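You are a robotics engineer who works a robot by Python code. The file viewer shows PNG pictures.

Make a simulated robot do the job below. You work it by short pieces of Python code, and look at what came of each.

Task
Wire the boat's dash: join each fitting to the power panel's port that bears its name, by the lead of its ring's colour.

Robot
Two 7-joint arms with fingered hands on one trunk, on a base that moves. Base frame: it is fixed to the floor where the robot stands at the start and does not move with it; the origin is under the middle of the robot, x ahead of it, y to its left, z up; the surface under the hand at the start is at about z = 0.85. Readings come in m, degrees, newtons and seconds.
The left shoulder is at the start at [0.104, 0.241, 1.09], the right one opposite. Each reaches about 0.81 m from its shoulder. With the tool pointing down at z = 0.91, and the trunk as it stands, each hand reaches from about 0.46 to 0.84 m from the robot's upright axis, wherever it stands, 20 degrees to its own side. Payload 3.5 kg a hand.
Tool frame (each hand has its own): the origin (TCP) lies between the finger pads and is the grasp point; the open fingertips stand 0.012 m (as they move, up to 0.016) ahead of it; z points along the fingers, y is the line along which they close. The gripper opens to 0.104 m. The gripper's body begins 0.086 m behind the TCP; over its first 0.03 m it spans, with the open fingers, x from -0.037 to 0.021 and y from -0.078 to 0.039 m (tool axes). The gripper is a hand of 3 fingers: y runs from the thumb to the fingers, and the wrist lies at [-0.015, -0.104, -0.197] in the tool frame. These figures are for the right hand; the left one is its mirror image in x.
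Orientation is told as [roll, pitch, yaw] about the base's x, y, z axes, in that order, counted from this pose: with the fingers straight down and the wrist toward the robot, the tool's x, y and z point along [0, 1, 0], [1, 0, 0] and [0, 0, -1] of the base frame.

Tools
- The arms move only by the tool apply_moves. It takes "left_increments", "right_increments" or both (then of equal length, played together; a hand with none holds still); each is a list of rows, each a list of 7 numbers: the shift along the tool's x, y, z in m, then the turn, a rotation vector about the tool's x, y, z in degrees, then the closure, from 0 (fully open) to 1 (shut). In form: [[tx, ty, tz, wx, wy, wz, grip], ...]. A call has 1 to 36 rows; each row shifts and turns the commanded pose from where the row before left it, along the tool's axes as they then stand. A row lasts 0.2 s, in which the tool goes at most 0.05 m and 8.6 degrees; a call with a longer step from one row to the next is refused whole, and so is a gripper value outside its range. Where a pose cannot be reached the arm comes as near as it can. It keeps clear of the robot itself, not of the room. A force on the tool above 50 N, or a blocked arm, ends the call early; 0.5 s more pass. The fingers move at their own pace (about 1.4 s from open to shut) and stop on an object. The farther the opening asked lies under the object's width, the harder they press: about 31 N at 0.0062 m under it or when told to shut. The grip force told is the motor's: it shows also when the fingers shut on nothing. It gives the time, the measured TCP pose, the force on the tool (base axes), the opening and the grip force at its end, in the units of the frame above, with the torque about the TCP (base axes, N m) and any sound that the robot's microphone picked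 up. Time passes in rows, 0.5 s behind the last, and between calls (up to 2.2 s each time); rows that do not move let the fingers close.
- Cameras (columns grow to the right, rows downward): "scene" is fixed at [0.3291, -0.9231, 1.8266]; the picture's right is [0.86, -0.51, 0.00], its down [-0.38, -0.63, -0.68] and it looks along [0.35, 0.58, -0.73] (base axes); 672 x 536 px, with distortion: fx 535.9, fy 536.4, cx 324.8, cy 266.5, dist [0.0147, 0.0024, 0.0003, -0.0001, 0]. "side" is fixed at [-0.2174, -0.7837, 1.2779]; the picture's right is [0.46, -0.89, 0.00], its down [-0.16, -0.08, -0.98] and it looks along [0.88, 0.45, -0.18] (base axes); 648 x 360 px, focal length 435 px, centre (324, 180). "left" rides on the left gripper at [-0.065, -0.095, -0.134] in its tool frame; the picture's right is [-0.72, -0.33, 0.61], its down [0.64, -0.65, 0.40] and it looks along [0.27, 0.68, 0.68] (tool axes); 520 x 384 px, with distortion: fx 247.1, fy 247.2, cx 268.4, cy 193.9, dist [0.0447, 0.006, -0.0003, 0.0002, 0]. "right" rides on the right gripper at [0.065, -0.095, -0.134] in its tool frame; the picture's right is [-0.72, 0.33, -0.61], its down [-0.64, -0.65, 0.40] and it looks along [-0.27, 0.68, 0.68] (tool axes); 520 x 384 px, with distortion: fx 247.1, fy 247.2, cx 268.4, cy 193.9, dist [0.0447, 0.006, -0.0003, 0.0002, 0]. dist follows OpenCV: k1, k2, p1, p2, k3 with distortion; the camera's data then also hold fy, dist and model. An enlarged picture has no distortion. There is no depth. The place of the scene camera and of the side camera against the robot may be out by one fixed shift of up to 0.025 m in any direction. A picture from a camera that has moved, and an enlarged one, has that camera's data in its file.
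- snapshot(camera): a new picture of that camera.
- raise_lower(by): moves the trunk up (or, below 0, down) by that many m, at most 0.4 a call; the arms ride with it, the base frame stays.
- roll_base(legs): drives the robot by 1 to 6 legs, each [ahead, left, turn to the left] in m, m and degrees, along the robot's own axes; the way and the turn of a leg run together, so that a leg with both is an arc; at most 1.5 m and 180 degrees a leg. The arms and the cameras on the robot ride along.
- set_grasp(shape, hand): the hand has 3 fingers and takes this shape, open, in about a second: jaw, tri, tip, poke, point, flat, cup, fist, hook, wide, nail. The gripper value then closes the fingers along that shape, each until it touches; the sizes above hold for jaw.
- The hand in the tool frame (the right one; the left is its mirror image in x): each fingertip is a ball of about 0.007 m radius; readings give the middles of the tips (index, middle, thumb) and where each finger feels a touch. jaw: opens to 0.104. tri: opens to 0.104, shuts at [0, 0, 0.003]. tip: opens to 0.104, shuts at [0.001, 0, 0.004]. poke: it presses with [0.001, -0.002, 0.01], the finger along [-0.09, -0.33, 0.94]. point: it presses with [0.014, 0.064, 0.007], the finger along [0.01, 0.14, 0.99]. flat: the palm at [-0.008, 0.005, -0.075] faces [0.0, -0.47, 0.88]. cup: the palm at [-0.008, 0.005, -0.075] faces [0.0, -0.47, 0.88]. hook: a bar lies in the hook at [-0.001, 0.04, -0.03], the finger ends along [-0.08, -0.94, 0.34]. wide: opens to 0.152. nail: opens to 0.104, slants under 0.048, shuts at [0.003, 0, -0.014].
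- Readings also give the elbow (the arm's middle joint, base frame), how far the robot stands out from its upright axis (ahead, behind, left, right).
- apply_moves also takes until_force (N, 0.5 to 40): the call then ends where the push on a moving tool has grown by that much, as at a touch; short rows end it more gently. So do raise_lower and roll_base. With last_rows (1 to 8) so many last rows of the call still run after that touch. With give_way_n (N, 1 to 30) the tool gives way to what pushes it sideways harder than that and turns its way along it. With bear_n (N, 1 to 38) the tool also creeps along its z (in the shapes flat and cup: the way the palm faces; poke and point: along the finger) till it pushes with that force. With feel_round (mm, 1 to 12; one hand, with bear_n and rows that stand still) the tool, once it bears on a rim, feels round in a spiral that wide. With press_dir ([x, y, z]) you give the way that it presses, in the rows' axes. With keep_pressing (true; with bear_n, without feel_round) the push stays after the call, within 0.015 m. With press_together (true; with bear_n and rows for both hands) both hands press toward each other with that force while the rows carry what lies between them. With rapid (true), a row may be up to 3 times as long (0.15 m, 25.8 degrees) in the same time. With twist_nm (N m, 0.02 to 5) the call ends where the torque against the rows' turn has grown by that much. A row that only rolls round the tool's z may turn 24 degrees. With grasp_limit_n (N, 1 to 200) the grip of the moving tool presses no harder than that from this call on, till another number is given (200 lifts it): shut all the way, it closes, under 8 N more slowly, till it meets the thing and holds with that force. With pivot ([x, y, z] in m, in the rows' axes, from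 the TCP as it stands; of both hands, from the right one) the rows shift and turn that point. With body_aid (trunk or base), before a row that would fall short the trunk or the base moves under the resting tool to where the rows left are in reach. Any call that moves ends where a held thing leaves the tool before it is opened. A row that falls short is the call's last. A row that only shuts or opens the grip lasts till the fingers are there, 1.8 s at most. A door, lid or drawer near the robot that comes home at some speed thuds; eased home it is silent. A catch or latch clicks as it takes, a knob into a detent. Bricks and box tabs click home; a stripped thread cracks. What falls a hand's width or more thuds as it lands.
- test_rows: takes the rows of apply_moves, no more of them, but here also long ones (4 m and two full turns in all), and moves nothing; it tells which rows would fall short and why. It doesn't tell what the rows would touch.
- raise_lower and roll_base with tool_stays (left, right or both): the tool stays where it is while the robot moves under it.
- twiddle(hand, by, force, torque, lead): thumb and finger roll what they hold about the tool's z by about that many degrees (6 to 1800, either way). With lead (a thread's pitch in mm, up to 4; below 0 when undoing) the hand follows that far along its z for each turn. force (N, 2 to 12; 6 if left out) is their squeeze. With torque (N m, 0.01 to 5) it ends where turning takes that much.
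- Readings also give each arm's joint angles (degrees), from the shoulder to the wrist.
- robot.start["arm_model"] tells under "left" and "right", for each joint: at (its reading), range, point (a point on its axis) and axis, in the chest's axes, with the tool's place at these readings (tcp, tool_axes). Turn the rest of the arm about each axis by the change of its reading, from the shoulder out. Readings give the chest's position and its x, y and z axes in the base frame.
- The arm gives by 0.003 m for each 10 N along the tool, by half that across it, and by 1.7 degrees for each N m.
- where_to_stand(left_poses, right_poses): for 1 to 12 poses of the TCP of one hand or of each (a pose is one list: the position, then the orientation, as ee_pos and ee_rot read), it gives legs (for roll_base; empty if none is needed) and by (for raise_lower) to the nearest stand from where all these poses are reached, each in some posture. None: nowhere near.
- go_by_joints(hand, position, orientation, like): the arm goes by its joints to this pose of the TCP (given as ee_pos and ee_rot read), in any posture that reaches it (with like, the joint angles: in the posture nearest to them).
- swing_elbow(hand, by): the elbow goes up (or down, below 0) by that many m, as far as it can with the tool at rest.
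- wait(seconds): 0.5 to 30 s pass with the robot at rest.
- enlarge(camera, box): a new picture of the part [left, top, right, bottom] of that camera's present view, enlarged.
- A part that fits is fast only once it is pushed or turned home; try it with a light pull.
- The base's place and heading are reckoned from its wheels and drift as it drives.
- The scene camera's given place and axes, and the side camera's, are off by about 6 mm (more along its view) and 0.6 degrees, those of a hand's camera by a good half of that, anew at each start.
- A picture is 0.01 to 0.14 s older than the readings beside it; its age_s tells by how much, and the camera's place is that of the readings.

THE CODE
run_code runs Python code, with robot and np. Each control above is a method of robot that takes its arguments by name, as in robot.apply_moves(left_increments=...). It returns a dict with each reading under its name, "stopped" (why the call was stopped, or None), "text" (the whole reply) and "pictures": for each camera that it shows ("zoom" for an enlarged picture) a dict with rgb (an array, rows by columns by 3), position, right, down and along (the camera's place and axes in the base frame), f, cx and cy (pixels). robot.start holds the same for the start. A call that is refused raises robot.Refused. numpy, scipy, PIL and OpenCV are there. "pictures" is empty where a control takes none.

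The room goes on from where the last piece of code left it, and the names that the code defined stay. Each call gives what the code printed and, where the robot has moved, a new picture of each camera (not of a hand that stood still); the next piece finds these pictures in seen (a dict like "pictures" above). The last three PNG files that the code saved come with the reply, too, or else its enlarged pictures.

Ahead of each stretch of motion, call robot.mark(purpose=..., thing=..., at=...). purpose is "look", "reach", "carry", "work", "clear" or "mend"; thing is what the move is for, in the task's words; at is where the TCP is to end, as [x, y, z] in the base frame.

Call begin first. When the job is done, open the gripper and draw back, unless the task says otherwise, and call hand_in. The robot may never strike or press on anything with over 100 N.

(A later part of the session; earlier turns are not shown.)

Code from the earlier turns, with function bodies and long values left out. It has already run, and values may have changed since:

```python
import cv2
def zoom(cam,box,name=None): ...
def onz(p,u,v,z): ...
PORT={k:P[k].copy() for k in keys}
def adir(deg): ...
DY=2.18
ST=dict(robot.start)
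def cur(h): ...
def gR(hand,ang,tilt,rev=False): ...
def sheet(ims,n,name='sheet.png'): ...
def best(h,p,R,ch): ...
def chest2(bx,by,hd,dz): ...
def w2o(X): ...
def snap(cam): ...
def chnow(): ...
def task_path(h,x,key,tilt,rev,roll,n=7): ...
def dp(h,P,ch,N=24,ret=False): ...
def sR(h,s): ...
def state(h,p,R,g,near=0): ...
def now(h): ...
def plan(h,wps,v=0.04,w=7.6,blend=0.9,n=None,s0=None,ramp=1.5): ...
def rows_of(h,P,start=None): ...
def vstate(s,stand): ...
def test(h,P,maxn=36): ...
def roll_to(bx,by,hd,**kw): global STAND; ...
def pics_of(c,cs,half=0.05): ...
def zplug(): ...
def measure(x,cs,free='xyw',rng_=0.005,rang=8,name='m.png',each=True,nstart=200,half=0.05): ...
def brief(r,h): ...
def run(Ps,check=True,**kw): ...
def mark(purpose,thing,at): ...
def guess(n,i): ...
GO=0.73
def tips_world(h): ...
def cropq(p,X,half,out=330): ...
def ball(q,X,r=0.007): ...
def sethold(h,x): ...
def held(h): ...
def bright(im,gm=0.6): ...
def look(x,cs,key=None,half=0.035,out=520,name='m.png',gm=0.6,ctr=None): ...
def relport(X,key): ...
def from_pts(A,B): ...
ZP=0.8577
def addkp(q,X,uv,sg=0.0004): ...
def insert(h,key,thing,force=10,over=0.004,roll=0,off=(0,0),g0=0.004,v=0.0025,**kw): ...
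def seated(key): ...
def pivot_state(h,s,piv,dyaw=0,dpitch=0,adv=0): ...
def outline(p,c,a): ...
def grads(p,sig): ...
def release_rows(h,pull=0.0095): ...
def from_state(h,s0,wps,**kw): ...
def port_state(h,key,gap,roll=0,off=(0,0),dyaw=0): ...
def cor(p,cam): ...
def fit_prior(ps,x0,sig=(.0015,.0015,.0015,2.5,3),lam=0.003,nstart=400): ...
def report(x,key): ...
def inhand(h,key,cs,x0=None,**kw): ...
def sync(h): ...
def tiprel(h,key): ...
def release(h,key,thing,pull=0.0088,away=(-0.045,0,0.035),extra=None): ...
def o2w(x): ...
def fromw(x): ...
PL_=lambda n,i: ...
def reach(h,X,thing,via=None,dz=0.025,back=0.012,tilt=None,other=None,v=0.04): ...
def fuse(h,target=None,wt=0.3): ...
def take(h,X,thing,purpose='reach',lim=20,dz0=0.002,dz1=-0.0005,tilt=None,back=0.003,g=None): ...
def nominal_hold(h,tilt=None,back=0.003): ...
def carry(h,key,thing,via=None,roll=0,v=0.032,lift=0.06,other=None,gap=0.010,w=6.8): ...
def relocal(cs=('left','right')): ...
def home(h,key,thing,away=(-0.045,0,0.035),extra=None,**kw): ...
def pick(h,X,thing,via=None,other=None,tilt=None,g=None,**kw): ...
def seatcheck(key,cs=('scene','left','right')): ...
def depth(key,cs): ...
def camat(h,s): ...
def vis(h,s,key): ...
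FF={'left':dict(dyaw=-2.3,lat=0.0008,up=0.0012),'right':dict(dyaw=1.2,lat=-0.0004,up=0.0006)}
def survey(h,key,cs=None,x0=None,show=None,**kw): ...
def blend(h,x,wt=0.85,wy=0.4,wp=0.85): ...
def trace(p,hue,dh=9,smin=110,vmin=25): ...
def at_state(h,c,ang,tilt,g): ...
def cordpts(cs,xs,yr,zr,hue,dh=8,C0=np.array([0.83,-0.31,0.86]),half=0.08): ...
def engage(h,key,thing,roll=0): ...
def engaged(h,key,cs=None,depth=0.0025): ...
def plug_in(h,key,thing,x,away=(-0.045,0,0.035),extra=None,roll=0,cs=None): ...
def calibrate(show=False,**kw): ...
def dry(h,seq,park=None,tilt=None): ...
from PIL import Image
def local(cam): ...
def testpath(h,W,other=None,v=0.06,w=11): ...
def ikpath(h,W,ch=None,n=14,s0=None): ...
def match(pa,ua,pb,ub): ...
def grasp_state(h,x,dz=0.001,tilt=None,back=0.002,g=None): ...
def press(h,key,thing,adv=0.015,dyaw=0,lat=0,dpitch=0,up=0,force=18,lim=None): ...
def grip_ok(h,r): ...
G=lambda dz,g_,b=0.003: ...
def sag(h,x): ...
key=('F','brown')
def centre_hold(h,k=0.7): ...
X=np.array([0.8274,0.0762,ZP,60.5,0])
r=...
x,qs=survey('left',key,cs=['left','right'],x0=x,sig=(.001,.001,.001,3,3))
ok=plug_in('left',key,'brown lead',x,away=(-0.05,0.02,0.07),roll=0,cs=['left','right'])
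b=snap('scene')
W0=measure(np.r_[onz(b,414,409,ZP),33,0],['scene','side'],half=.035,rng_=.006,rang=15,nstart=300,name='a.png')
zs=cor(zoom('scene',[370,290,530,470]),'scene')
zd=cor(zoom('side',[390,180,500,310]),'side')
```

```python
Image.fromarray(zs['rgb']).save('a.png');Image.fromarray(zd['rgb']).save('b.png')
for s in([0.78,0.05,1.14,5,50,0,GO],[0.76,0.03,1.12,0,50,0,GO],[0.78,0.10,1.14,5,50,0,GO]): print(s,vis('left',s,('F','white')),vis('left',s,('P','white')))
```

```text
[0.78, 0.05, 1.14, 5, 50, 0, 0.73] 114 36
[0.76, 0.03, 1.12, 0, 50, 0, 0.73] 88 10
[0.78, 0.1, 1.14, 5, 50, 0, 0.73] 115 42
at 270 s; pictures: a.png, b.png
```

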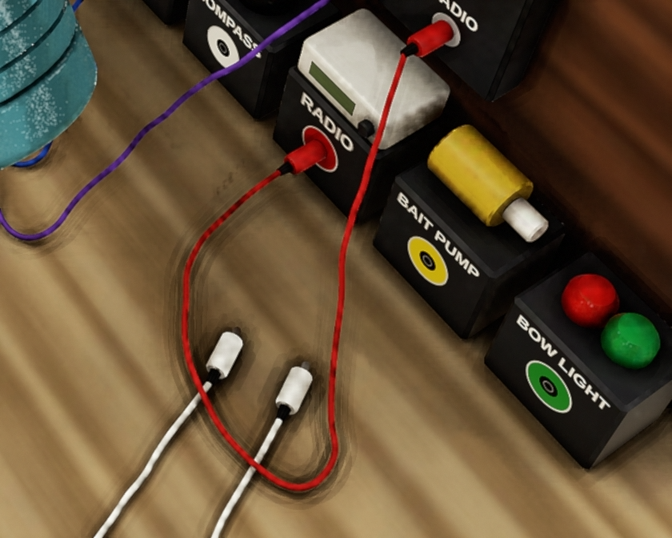

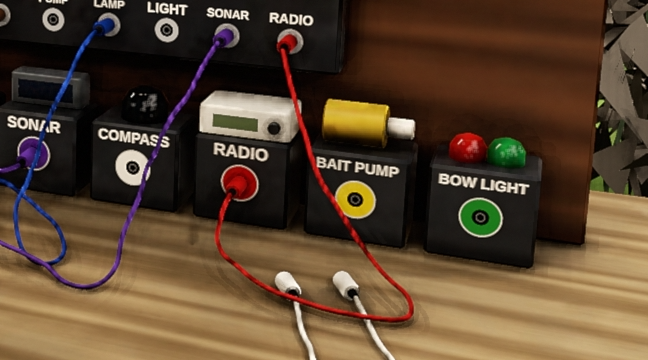

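```python
print('red hanging');RH=match(zs,[(385,110),(362,190),(343,270),(334,350),(334,430),(322,478)],zd,[(285,50),(297,110),(312,160),(335,208),(365,252),(395,285),(411,305),(410,316)])
print('red lying');RL=match(zs,[(240,202),(197,248),(185,310),(192,375),(215,420),(255,465),(295,487)],zd,[(228,200),(219,228),(220,250),(245,275),(290,297),(330,310),(370,318),(400,319)])
print('purple');PU=match(zs,[(290,25),(230,70),(170,112),(125,155),(80,197),(45,233)],zd,[(218,45),(195,90),(165,135),(145,180),(127,225),(117,265),(103,283),(85,287)])
key=('F','white');nominal_hold('right',45);g=grasp_state('right',W0,tilt=45);e=port_state('right',key,-0.016,0)
LW=[[0.79,0.08,1.06,2,46,0,GO],[0.78,0.08,1.14,5,50,0,GO]]
W=[[0.73,-0.48,1.04,25,45,2,GO],g+[-.02,-.012,.055,0,0,0,0],g,g+[0.01,0.01,.04,0,0,0,0],[0.775,-0.46,0.92,15,45,0,1],e+[-.07,0,.01,0,0,0,0],e]
print(testpath('right',W,other=LW));ikpath('right',W,n=10)
```

```text
red hanging
(385, 110) [ 0.885  -0.5371  0.9984] 0.0 [292.  84.]
(362, 190) [ 0.8585 -0.5583  0.9548] 0.1 [306. 140.]
(343, 270) [ 0.8285 -0.585   0.9198] 0.03 [327. 191.]
(334, 350) [ 0.8012 -0.6168  0.8909] 0.15 [356. 239.]
(334, 430) [ 0.777  -0.6528  0.867 ] 0.14 [394. 284.]
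(322, 478) [ 0.7566 -0.6696  0.852 ] 0.01 [410. 314.]
red lying
(240, 202) [ 0.8122 -0.5014  0.9015] 0.01 [228. 201.]
(197, 248) [ 0.7762 -0.5055  0.8782] 0.05 [220. 240.]
(185, 310) [ 0.7466 -0.5344  0.8653] 0.13 [242. 272.]
(192, 375) [ 0.7231 -0.5747  0.8636] 0.08 [283. 293.]
(215, 420) [ 0.7185 -0.6066  0.8604] 0.03 [321. 307.]
(255, 465) [ 0.7233 -0.6428  0.8572] 0.07 [369. 318.]
(295, 487) [ 0.7371 -0.6654  0.8549] 0.87 [400. 319.]
purple
(290, 25) [ 0.9793 -0.3612  0.8418] 0.01 [143. 186.]
(230, 70) [ 0.8797 -0.4026  0.8943] 0.01 [149. 171.]
(170, 112) [ 0.8915 -0.3351  0.7553] 0.05 [ 88. 286.]
(125, 155) [ 0.7158 -0.4875  1.0099] 0.01 [183. 108.]
(80, 197) [ 0.7249 -0.4368  0.8902] 0.0 [125. 233.]
(45, 233) [ 0.6921 -0.4439  0.8805] 0.01 [119. 258.]
every row is in reach
left 
margin 18.470541611614458
[ 0.75 -0.31  1.08 13.37 46.67  0.94] [  42.   32.  -14.  125. -110.   84.  114.]
[ 0.74 -0.39  1.06 18.62 45.92  1.42] [ 33.  38.   1. 120. -95.  87.  97.]
[ 0.73 -0.46  1.04 23.87 45.16  1.9 ] [ 25.  49.   8. 110. -79.  88.  80.]
[ 0.73 -0.52  0.99 26.53 45.    2.39] [ 18.  50.  12.  97. -75.  92.  62.]
[ 0.73 -0.57  0.93 28.47 45.    2.89] [ 18.  50.  11.  80. -75.  96.  45.]
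[ 0.75 -0.57  0.87 28.9  45.    3.  ] [ 24.  45.   4.  66. -81.  95.  33.]
[ 0.76 -0.52  0.91 23.27 45.    1.78] [ 21.  39.  10.  85. -89.  91.  52.]
[ 0.78 -0.44  0.92 12.28 45.    0.  ] [ 18.  40.  -2. 103. -98.  70.  74.]
[ 0.82 -0.38  0.9   2.15 45.    0.  ] [  25.   35.  -16.  104. -115.   58.   93.]
[ 0.88 -0.38  0.9   2.15 45.    0.  ] [  37.   34.  -25.   88. -110.   54.   87.]
at 270 s; pictures: scene, side
```

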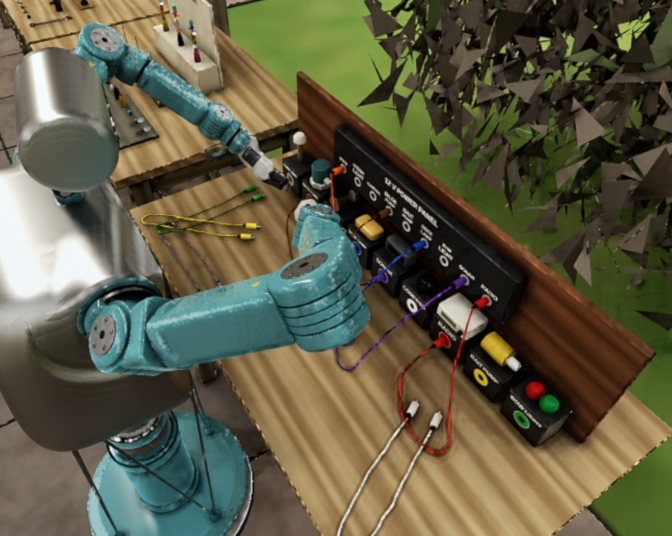

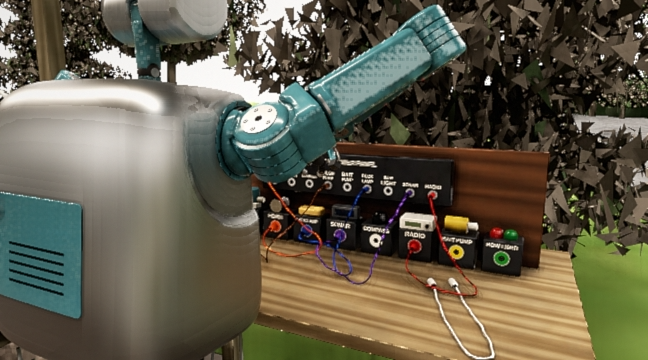

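```python
LP2=np.array([0.78,0.08,1.14,5,50,0,GO])
if pick('right',W0,'white lead',via=[[0.73,-0.48,1.04,25,45,2,GO]],other=[[0.79,0.08,1.06,2,46,0,GO],LP2],tilt=45,lim=13,dz1=-0.002,back=0.002):
    nominal_hold('right',45,back=0.002);centre_hold('right')
    qs=look(held('right'),['scene','right','side'],half=0.03)
```

```text
t=275.3 right [ 0.7423 -0.5777  0.8856 29.1    44.9     2.6     0.73  ] F [-0.5, 0.0, 0.5] open 0.0274 grip 0.2 elbow [0.4143, -0.6725, 1.0655] q [24.0, 59.1, -13.5, 70.1, 118.2, -83.8, -148.3]  
   >> ["left joints allow a turn about the tool's z of: [240.0, 0.0]", "right joints allow a turn about the tool's z of: [160.0, -50.0]"]
t=275.3 left [ 0.7796  0.0802  1.1388  4.7    49.9     0.1     0.73  ] F [-1.3, -0.6, -0.1] open 0.0296 grip 0.1 elbow [0.4051, 0.3345, 1.3085] q [149.9, 66.8, -139.0, 119.4, -75.6, 23.6, 119.6]  
   >> ["left joints allow a turn about the tool's z of: [240.0, 0.0]", "right joints allow a turn about the tool's z of: [160.0, -50.0]"]
   target [ 0.7392 -0.5776  0.8855 28.8967 45.      3.      0.73  ]
  fuse right pic-read [-0.1 -0.7 -0.8] ('tgt-read', array([-3.1,  0.1, -0.1]))
  fuse left pic-read [-0.7 -0.1  1.8] 
  own camera: along 1.2 across 0.4 yaw -0.4 score 0.58
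t=277.4 right [ 0.7469 -0.5722  0.8612 29.     44.9     2.9     1.    ] F [-0.6, -0.5, 1.4] open 0.0075 grip 13.1 elbow [0.4217, -0.6635, 1.0554] q [25.7, 55.8, -15.1, 65.9, 115.9, -83.8, -150.8]  
   >> ["right joints allow a turn about the tool's z of: [160.0, -40.0]"]
   target [ 0.7481 -0.5725  0.8585 28.8967 45.      3.      1.    ] [[0.0008, 0.0105, 0.0039], [-0.0098, -0.0032, -0.0492], [-0.0021, -0.0141, 0.0029]] [[0.0005, 0.0062, 0.004], None, [0.0007, -0.009, 0.004]] [0.02, 0.01, 0.01]
  fuse right pic-read [-0.7 -0.8 -0.3]
at 277 s; pictures: scene, right, left, side, pre.png, m.png
```

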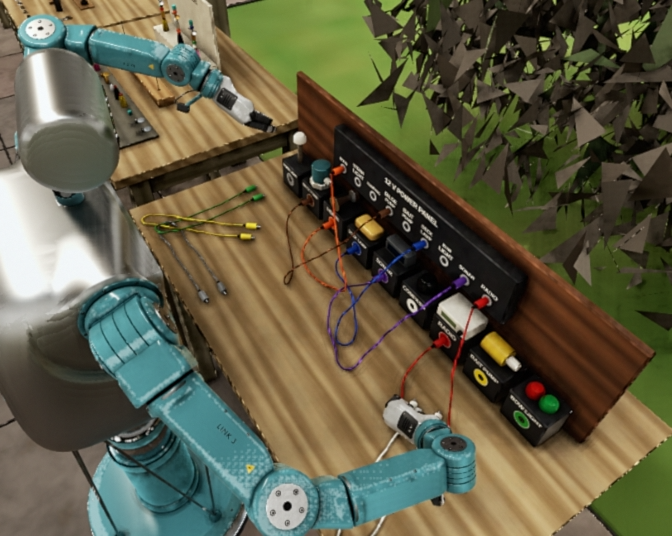

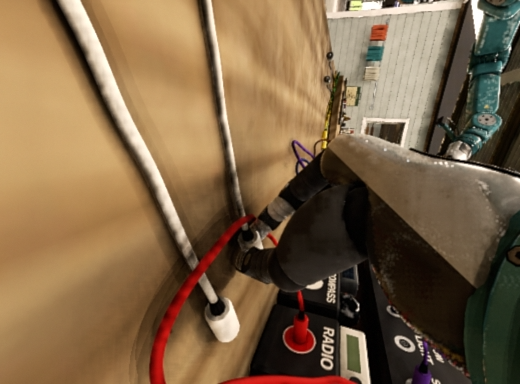

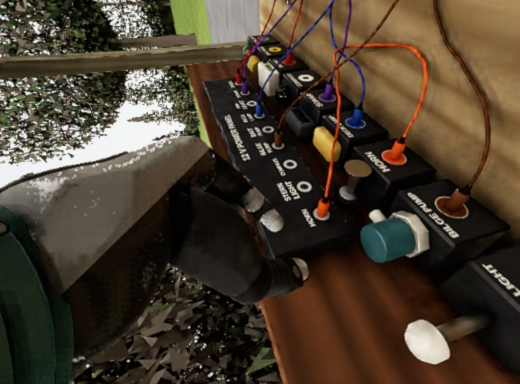

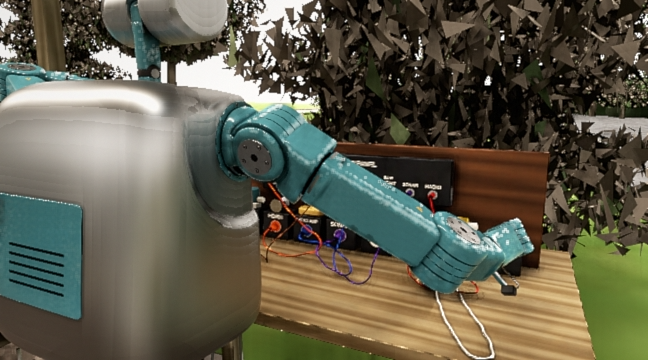

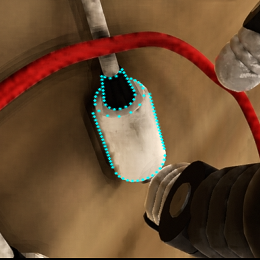

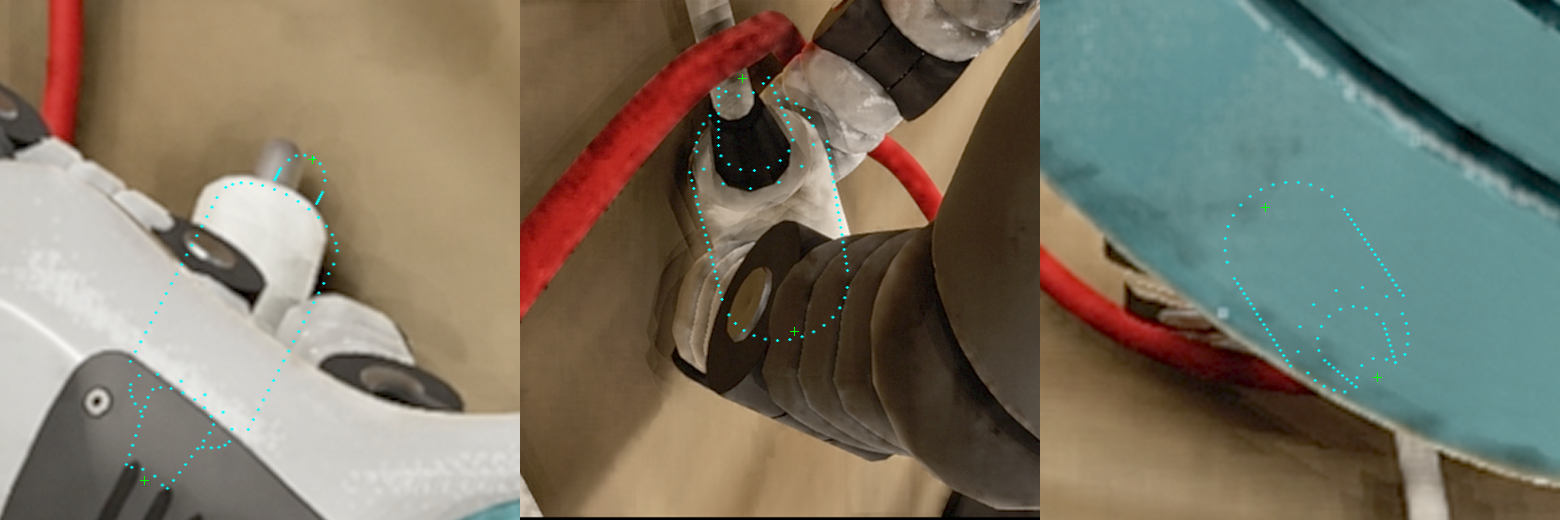

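```python
x0=held('right');ps=pics_of(x0[:3],['scene','right'],0.035);x,s=fit_prior(ps,x0,sig=(.002,.002,.001,6,3));print(x0,x,s);sag('right',x)
p,R=cur('right');print([ (p+R@np.array(t)).round(4) for t in ST['right_fingertips']])
qs=look(x,['scene','right'],half=0.025)
```

```text
[ 0.7511 -0.5712  0.8578 28.9105 -0.056 ] [ 0.7512 -0.5709  0.8582 36.5006  1.1339] 0.262239730870471
  pinch -2.1 mm from centre; axis above index -0.1, above thumb -1.6
[array([ 0.7433, -0.5623,  0.8582]), array([ 0.7247, -0.5907,  0.9026]), array([ 0.7564, -0.5832,  0.8598])]
at 277 s; pictures: m.png
```

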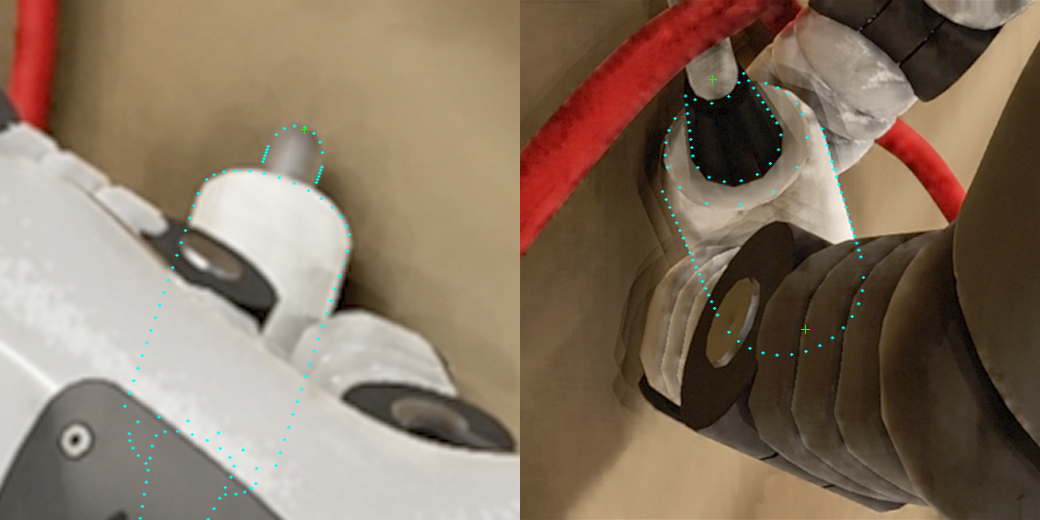

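```python
x[3]=x0[3]+0.7*(x[3]-x0[3]);x[4]=0;sethold('right',x)
carry('right',key,'white lead',lift=.045,gap=.009,roll=0,via=[[0.752,-0.52,0.965,20,45,2,1],[0.765,-0.42,0.955,6,45,0,1]],v=0.03)
x,qs=survey('right',key,cs=['scene','left','right']);sag('right',x)
```

```text
t=280.9 right [ 0.8528 -0.3833  0.8938 -2.1    45.1     0.      1.    ] F [0.5, 0.2, -0.4] open 0.0058 grip 6.4 elbow [0.4741, -0.6052, 1.0185] q [35.8, 42.3, -33.4, 96.3, 66.1, -44.9, -78.4]  
   >> ["right joints allow a turn about the tool's z of: [70.0, -210.0]"]
   target [ 0.8522 -0.383   0.895  -2.1584 45.2089  0.0115  1.    ] [[0.0006, 0.0102, 0.005], [-0.0096, -0.0023, -0.0586], [0.0, -0.0131, 0.0028]] [[0.0007, 0.0062, 0.0053], None, [0.0013, -0.0093, 0.0047]]
  fuse right pic-read [-0.4 -0.4 -2. ] ('tgt-read', array([-0.6,  0.3,  1.2]))
  local left 5 [ 0.1  0.2 -0.7] [-0.02  0.09  0.08]
  local right 2 [-0.1  0.3  0.6] [ 0.04 -0.08  0.01]
  prior
  tip [-8.6 -0.3 -1.7] cone [-55.6  -1.1  -1.6] yaw 1.0 pitch -0.1
  fit 0.27
  tip [-7.8 -0.8 -3.3] cone [-54.7   0.1  -4.7] yaw -1.0 pitch 1.7
  pinch -3.2 mm from centre; axis above index -1.3, above thumb -3.2
at 281 s; pictures: scene, right, side, m.png
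```

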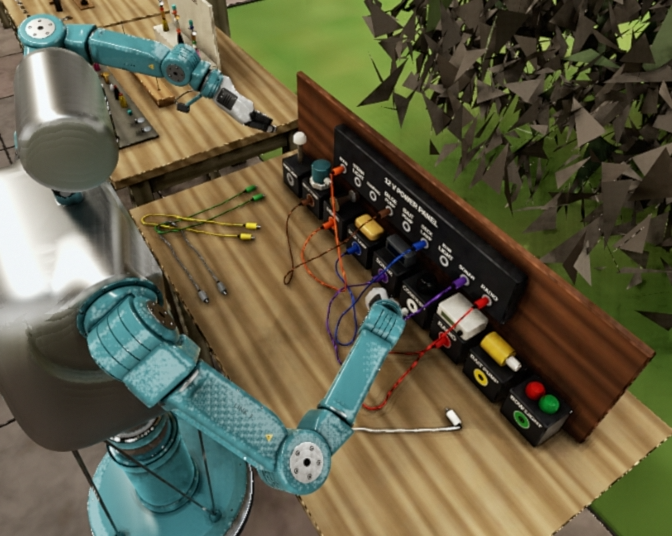

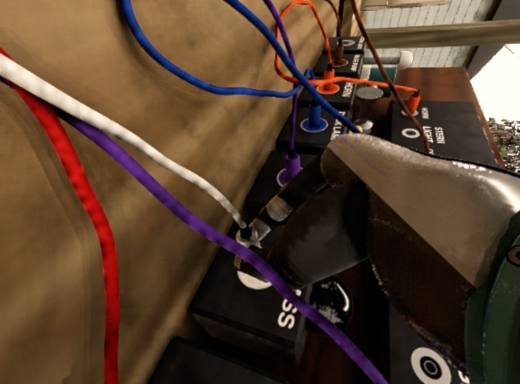

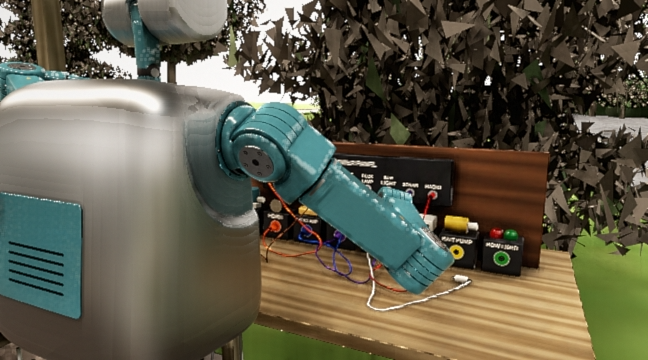

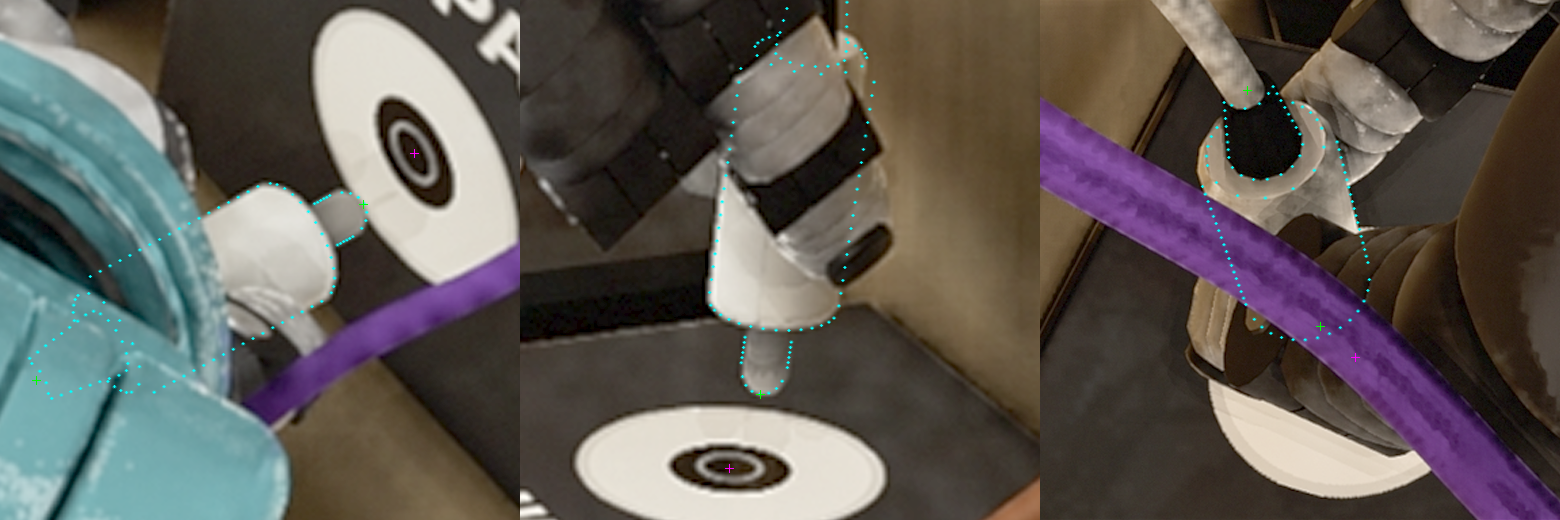

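```python
fuse('right');x,qs=survey('right',key,cs=['scene','left','right'],x0=x,sig=(.001,.001,.001,3,3))
ok=plug_in('right',key,'white lead',x,away=(-0.06,0.0,0.09),roll=0,cs=['scene','left','right']);print(ok)
if ok: relocal();depth(key,['scene','left','right']);seatcheck(key)
```

```text
fuse right pic-read [-0.1 -0.3 -1.6] 
  local left 5 [ 0.1  0.2 -0.7] [-0.02  0.09  0.08]
  local right 2 [-0.1  0.3  0.6] [ 0.04 -0.08  0.01]
  prior
  tip [-7.8 -0.8 -3.3] cone [-54.7   0.1  -4.7] yaw -1.0 pitch 1.7
  fit 0.28
  tip [-7.7 -0.8 -3.2] cone [-54.7   0.2  -4.8] yaw -1.2 pitch 1.9
  tip [-7.9 -0.8 -3.1] cone [-54.9  -0.8  -4.4] yaw 0.1 pitch 1.6
t=282.7 right [ 0.8624 -0.3813  0.8988 -1.9    43.6    -0.1     1.    ] F [-1.5, -0.8, 0.4] open 0.0061 grip 5.7 elbow [0.4836, -0.603, 1.0221] q [38.8, 41.0, -34.1, 93.6, 67.5, -47.3, -78.9]  
   >> ["right joints allow a turn about the tool's z of: [80.0, -210.0]"]
tip rel. port [2.1 1.2 2.4] [[0.0019, 0.0103, 0.0049], [-0.0096, -0.0023, -0.0586], [0.0, -0.0131, 0.0028]] [0.0, 0.02, 0.0]
  local left 5 [ 0.1  0.1 -0.7] [-0.03  0.08  0.07]
  local right 2 [ 0.4  0.5 -0.2] [ 0.05  0.04 -0.02]
  prior
  tip [2.7 0.1 0. ] cone [-44.3   0.1   0. ] yaw 0.0 pitch 0.0
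  fit 0.21
  tip [ 0.6 -0.2  0.1] cone [-46.4   0.5   0.3] yaw -0.8 pitch -0.3
NOT SURE
False
at 283 s; pictures: scene, right, side, m.png
```

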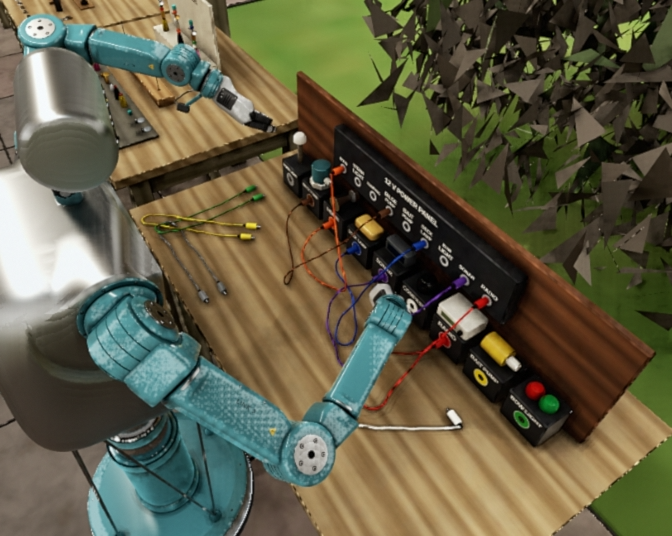

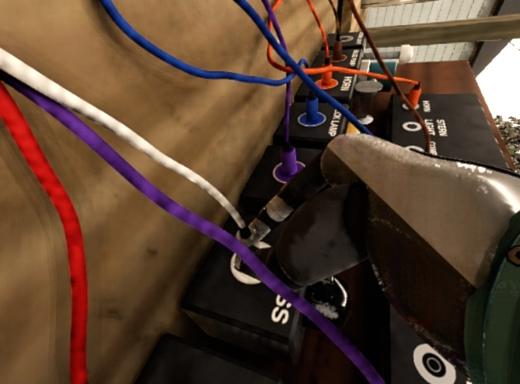

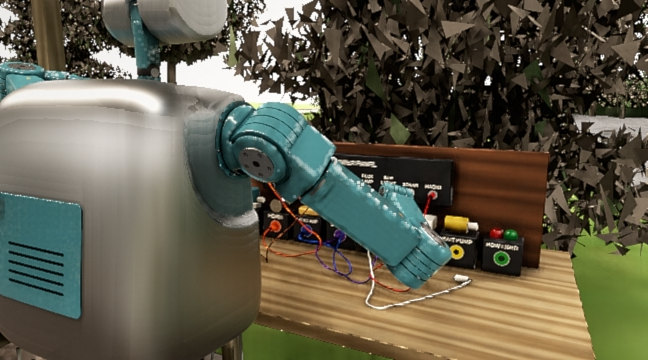

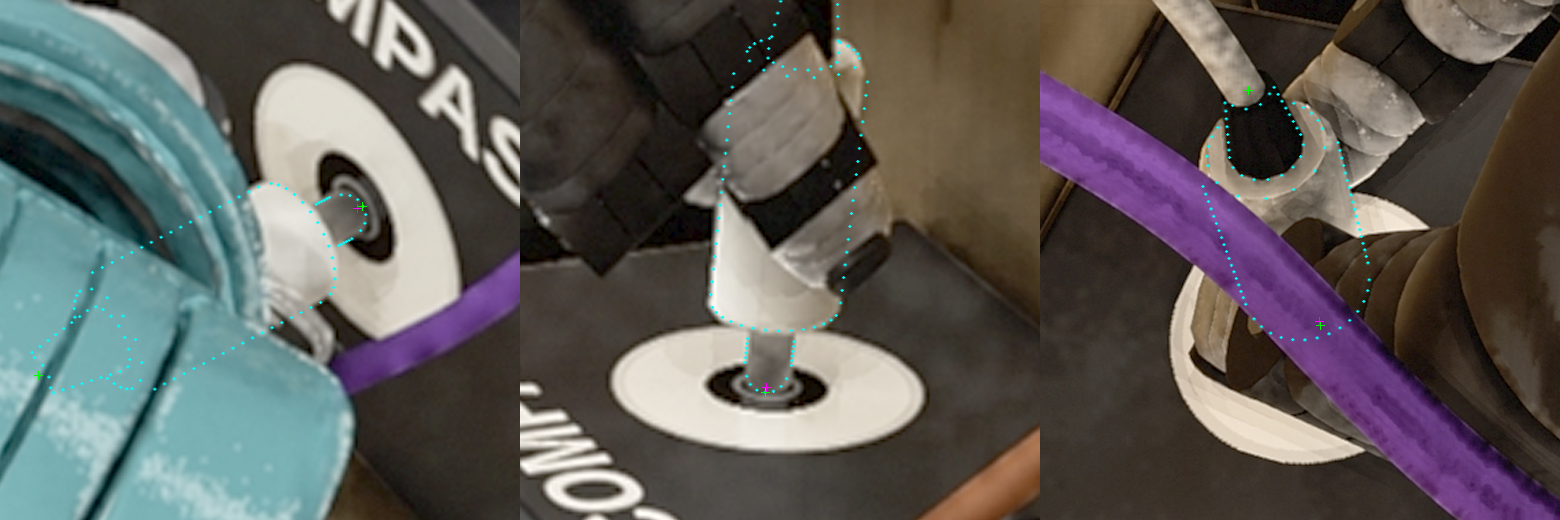

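```python
f=FF['right']
ok=home('right',key,'white lead',adv=0.0162,dyaw=f['dyaw']+0.4,dpitch=0.2,lat=f['lat'],up=0.0,away=(-0.06,0.0,0.09));print(ok)
if ok: relocal();depth(key,['scene','left','right']);seatcheck(key)
z1=zoom('scene',[320,300,520,470]);Image.fromarray(z1['rgb']).save('a.png')
z2=zoom('side',[330,200,520,330]);Image.fromarray(z2['rgb']).save('b.png')
```

```text
t=284.6 right [ 0.8754 -0.3816  0.8987  0.2    43.4     0.1     1.    ] F [-14.5, -0.3, 2.2] open 0.005 grip 14.3 elbow [0.4948, -0.5952, 1.0286] q [41.4, 39.5, -34.5, 88.6, 72.2, -48.4, -85.1]  
   >> ["right joints allow a turn about the tool's z of: [80.0, -210.0]", 'heard: snap']
[0.03, 0.04, 0.02] [[0.0011, 0.0098, 0.0044], [-0.0096, -0.0023, -0.0586], [0.0022, -0.0145, 0.0035]] [[0.0016, 0.006, 0.0054], None, [0.0033, -0.0095, 0.0044]]
t=287.5 right [ 0.8114 -0.3852  0.9867 -0.1    43.9     0.      0.73  ] F [-1.1, 0.1, -0.7] open 0.0305 grip 0.1 elbow [0.4652, -0.643, 1.0546] q [39.1, 51.2, -29.0, 112.9, 69.6, -55.5, -65.9]  
   >> ["right joints allow a turn about the tool's z of: [90.0, -210.0]"]
  fuse right pic-read [ 0.8 -1.2 -0.7] 
True
  local left 4 [-0.1  0.2 -0.5] [-0.01  0.08  0.07]
  local right 2 [-0.4  0.7  0.8] [-0.08 -0.1   0.17]
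('F', 'white') ['scene', 'left', 'right'] 0.46  tip [9.1 0.2 0. ] cone [-37.9  -0.4  -0.2] yaw 0.6 pitch 0.3
at 287 s; pictures: scene, right, side, seat.png, a.png, b.png
```

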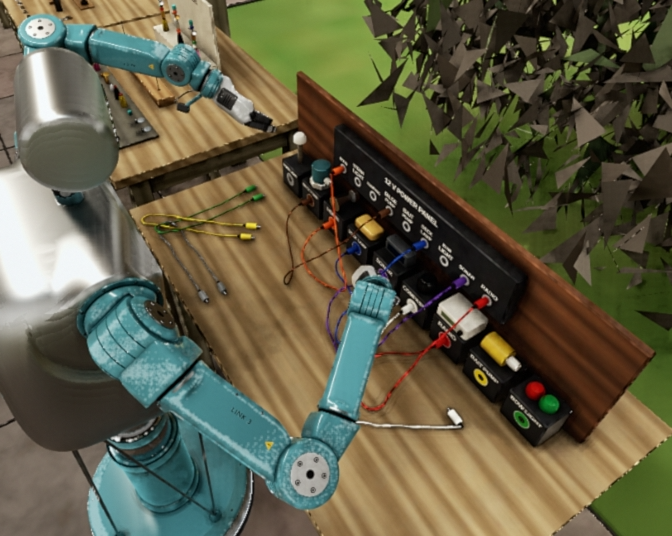

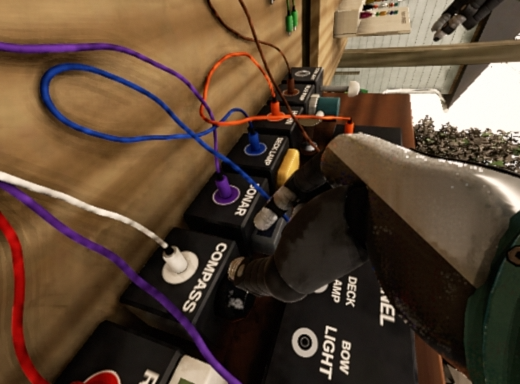

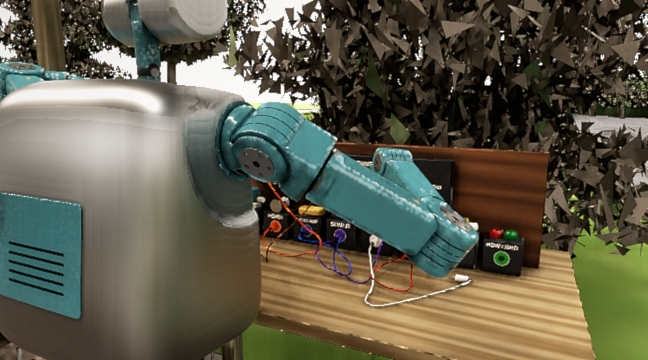

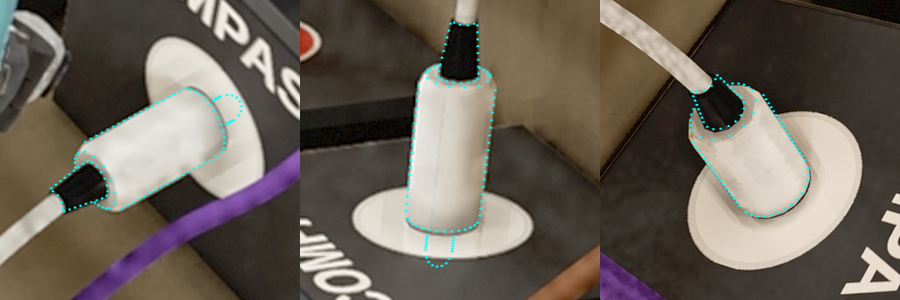

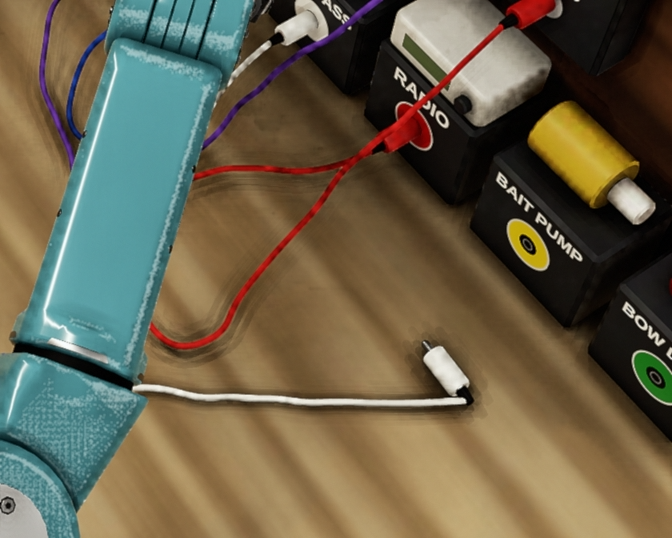

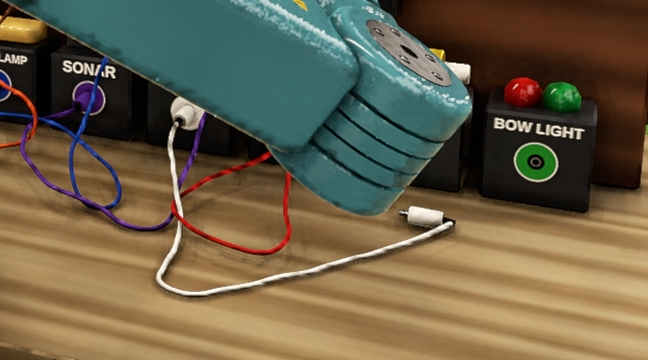

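```python
b=snap('scene')
W1=measure(np.r_[onz(b,453,416,ZP),88,0],['scene','side'],half=.035,rng_=.006,rang=15,nstart=300,name='b.png')
kP=('P','white');pe=PORT[kP]-adir(DY)*0.016
for by in(-0.182,-0.30):
    ch=chest2(0.259,by,2.1,0.12)
    print('by',by)
    for t in(0,20,45): print('  rev pick',t,best('right',W1[:3],gR('right',W1[3],t,True),ch))
    for t in(-20,-45): print('  rev pick',t,best('right',W1[:3],gR('right',W1[3],t,True),ch))
    for t in(30,45,60): print('  rev P',t,best('right',pe,gR('right',DY,t,True),ch))
    for a in(-30,0,20,35,50,65,88): print('  std',a,best('right',W1[:3],gR('right',a,45),ch))
```

```text
scene [ 0.8126 -0.629   0.8577 88.3466  0.    ] 0.45
   side [ 0.8129 -0.6281  0.8577 88.5281  0.    ] 0.43
  all ['scene', 'side'] [ 0.8126 -0.629   0.8577 88.5412  0.    ] 0.43
by -0.182
  rev pick 0  58 q[ 38  65 -39  86  56 -48  21] el[ 0.43 -0.68  1.1 ] cl0.52
  rev pick 20  69 q[ 36  64 -35  72  91 -44  -3] el[ 0.43 -0.68  1.09] cl0.52
  rev pick 45  39 q[ 39  49 -14  41 106 -66 -27] el[ 0.47 -0.64  1.05] cl0.49
  rev pick -20  50 q[ 57  66 -68  94  33 -57  41] el[ 0.46 -0.68  1.12] cl0.53
  rev pick -45  40 q[  78   56 -103   94   17  -74   54] el[ 0.52 -0.65  1.14] cl0.51
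  rev P 30 none
  rev P 45   2 q[  90  -21  -90   37   30 -100  161] el[ 0.6  -0.28  1.18] cl0.31
  rev P 60   5 q[  89  -17 -101   48 -153  101   -2] el[ 0.6  -0.29  1.17] cl0.32
  std -30  51 q[ 13  66 -21  92  74 -22 -70] el[ 0.38 -0.69  1.08] cl0.52
  std 0  65 q[ 58  72 -78  68 -23  42  26] el[ 0.44 -0.69  1.14] cl0.53
  std 20  36 q[  75   58 -105   38  -10   73    7] el[ 0.51 -0.65  1.14] cl0.52
  std 35 none
  std 50 none
  std 65 none
  std 88 none
by -0.3
  rev pick 0  44 q[ 74  63 -90  99  43 -47  59] el[ 0.49 -0.79  1.15] cl0.52
  rev pick 20  52 q[ 49  65 -60  91  69 -35  35] el[ 0.45 -0.8   1.11] cl0.52
  rev pick 45  58 q[ 26  52 -22  74 102 -45  -3] el[ 0.43 -0.77  1.04] cl0.49
  rev pick -20  42 q[  81   54 -100  101   31  -67   64] el[ 0.53 -0.76  1.15] cl0.49
  rev pick -45  28 q[  87   39 -116   95   26  -86   67] el[ 0.58 -0.7   1.16] cl0.47
  rev P 30 none
  rev P 45 none
  rev P 60 none
  std -30  37 q[ 66  69 -93 106   4 -25  20] el[ 0.45 -0.81  1.14] cl0.50
  std 0  54 q[  29   63  -38   90  108  -34 -115] el[ 0.42 -0.79  1.08] cl0.51
  std 20  65 q[ 63  64 -81  72 -33  49  27] el[ 0.48 -0.79  1.13] cl0.52
  std 35  46 q[ 74  55 -96  54 -25  68  12] el[ 0.52 -0.76  1.13] cl0.52
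  std 50  20 q[  80   38 -122   23   -5   92   -6] el[ 0.58 -0.69  1.12] cl0.49
  std 65 none
  std 88 none
at 287 s; pictures: b.png
```

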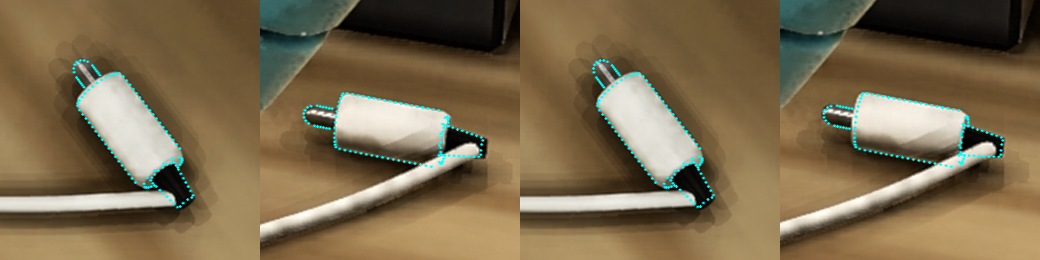

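```python
Jp=np.array([0.8122,-0.647,0.8605]);GW=0.57
def idx_state(c,ang,g=GW):
    s=np.r_[0,0,0,ang,45,0,g];s[:3]=c-sR('right',s)@np.array([0.0005,0.104*(1-g)/2+0.007,0.004]);return s
arc=[idx_state(Jp+0.030*adir(a),8) for a in(132,118,100,82,64,48,38)]
Xe=np.r_[Jp[:2]+0.018*adir(10)[:2],ZP,10,0];gpre=grasp_state('right',Xe,dz=0.028,back=0.012,tilt=45)
P1=list(plan('right',[[0.765,-0.50,1.0,4,45,0,0.65],arc[0]+[-.025,0,.045,0,0,0,0],arc[0]],v=0.036,blend=0.8,ramp=2))
P2=from_state('right',P1[-1],arc[1:],v=0.009,blend=0.3,ramp=1.5)
P3=from_state('right',P2[-1],[arc[-1]+[-.003,.004,.016,0,0,0,0],gpre],v=0.018,blend=0.5,ramp=1.5)
P=np.array(P1+P2+P3);print(len(P1),len(P2),len(P3))
mark('reach','white lead',grasp_state('right',Xe,tilt=45));r=run({'right':P});fuse('right',gpre)
c=Xe[:3];ims=[]
for p in pics_of(c,['scene','right','side'],0.06): ims.append(bright(cropq(p,c,0.06,450)['rgb'],0.7))
sheet(ims,3,'a.png')
```

```text
12 7 4
t=292.5 right [ 0.8143 -0.6439  0.8901 10.2    44.5     3.      0.73  ] F [0.4, -0.7, -0.8] open 0.0305 grip 0.1 elbow [0.4607, -0.6518, 1.072] q [38.8, 53.5, -15.1, 50.0, 110.7, -79.5, -144.3]  
   >> ["right joints allow a turn about the tool's z of: [140.0, -60.0]"]
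  fuse right pic-read [-0.3 -0.  -0.7] ('tgt-read', array([ 0.9, -0.9, -1.6]))
at 292 s; pictures: scene, right, side, a.png
```

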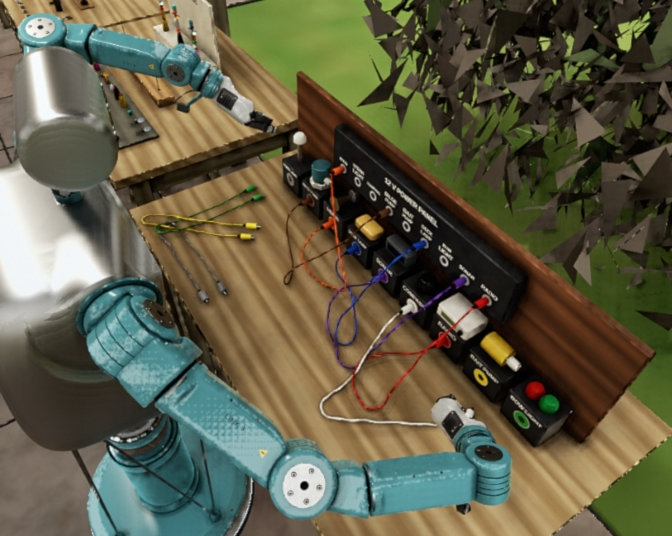

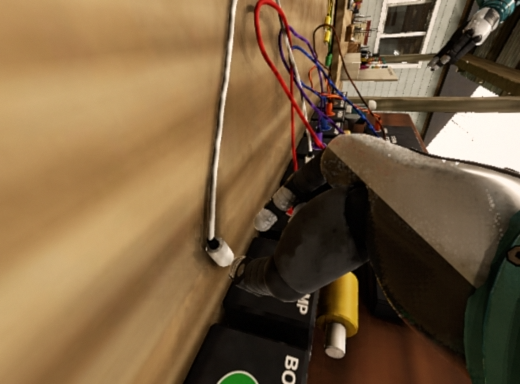

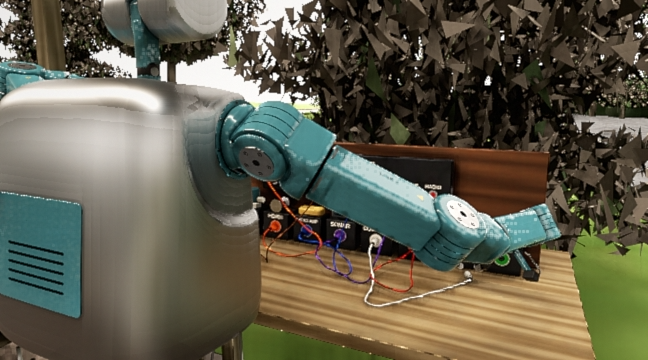

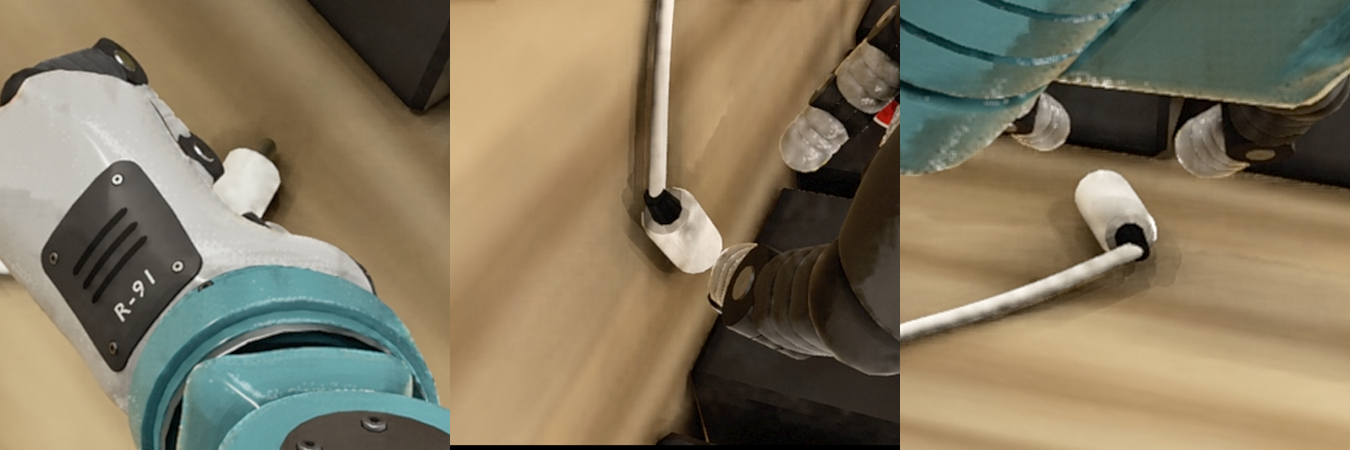

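```python
W1=measure(np.r_[0.832,-0.645,ZP,22,0],['scene','right','side'],half=.035,rng_=.006,rang=15,nstart=300,name='b.png')
key=('P','white');nominal_hold('right',45);g=grasp_state('right',W1,tilt=45,dz=-0.002);e=port_state('right',key,-0.016,0)
W=[g+[-.005,0,.02,0,0,0,0],g,g+[-.02,0,.04,-3,0,0,0],[0.73,-0.56,0.98,12,45,0,1],[0.72,-0.33,1.05,4,45,0,1],e+[-.08,0,.0,0,0,0,0],e]
print(testpath('right',W));ikpath('right',W,n=12);print(best('right',g[:3],sR('right',g),chnow()))
z1=zoom('scene',[290,270,490,440]);Image.fromarray(z1['rgb']).save('a.png')
```

```text
scene [ 0.8362 -0.6408  0.8577 25.5738  0.    ] 0.23
   right [ 0.8353 -0.6406  0.8577 23.7819  0.    ] 0.57
   side [ 0.8356 -0.6406  0.8577 23.0045  0.    ] 0.5
  all ['scene', 'right', 'side'] [ 0.8358 -0.6405  0.8577 23.5203  0.    ] 0.42
right hand would fall short: row 2 (row 2: the arm is stretched; short by 0.012 m and 5.0 degrees; another posture of the arm reaches the last pose; with body_aid the robot looks for a place from which the rows are in reach)
right 
margin 10.014240547011152
[ 0.82 -0.64  0.88 19.59 44.91  2.98] [ 62.  45. -23.  16. -79.  94.  15.]
[ 0.82 -0.64  0.89 21.4  45.    3.  ] [ 60.  46. -22.  21. -78.  96.  17.]
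[ 0.78 -0.61  0.93 16.99 45.    1.76] [ 25.  55.   0.  72. -73.  84.  46.]
[ 0.74 -0.57  0.97 12.67 45.    0.24] [ 10.  48.  21.  99. -84.  86.  66.]
[ 0.73 -0.5   1.   10.   45.    0.  ] [ 13.  39.  22. 115. -94.  89.  81.]
[ 0.72 -0.43  1.02  7.63 45.    0.  ] [  19.   30.   16.  126. -105.   93.   95.]
[ 0.72 -0.37  1.04  5.27 45.    0.  ] [  26.   18.    7.  134. -119.  100.  106.]
[ 0.74 -0.3   1.05  3.71 45.    0.  ] [  32.   11.   -5.  133. -133.  100.  111.]
[ 0.78 -0.24  1.04  3.1  45.    0.  ] [  37.    8.  -17.  122. -141.   92.  114.]
[ 0.81 -0.18  1.03  2.48 45.    0.  ] [  43.    2.  -24.  109. -148.   85.  115.]
[ 0.87 -0.15  1.03  2.13 45.    0.  ] [  56.    7.  -37.   92. -141.   70.  122.]
[ 0.92 -0.15  1.03  2.13 45.    0.  ] [  68.   10.  -48.   77. -130.   58.  121.]
none
at 292 s; pictures: scene, side, b.png, a.png
```

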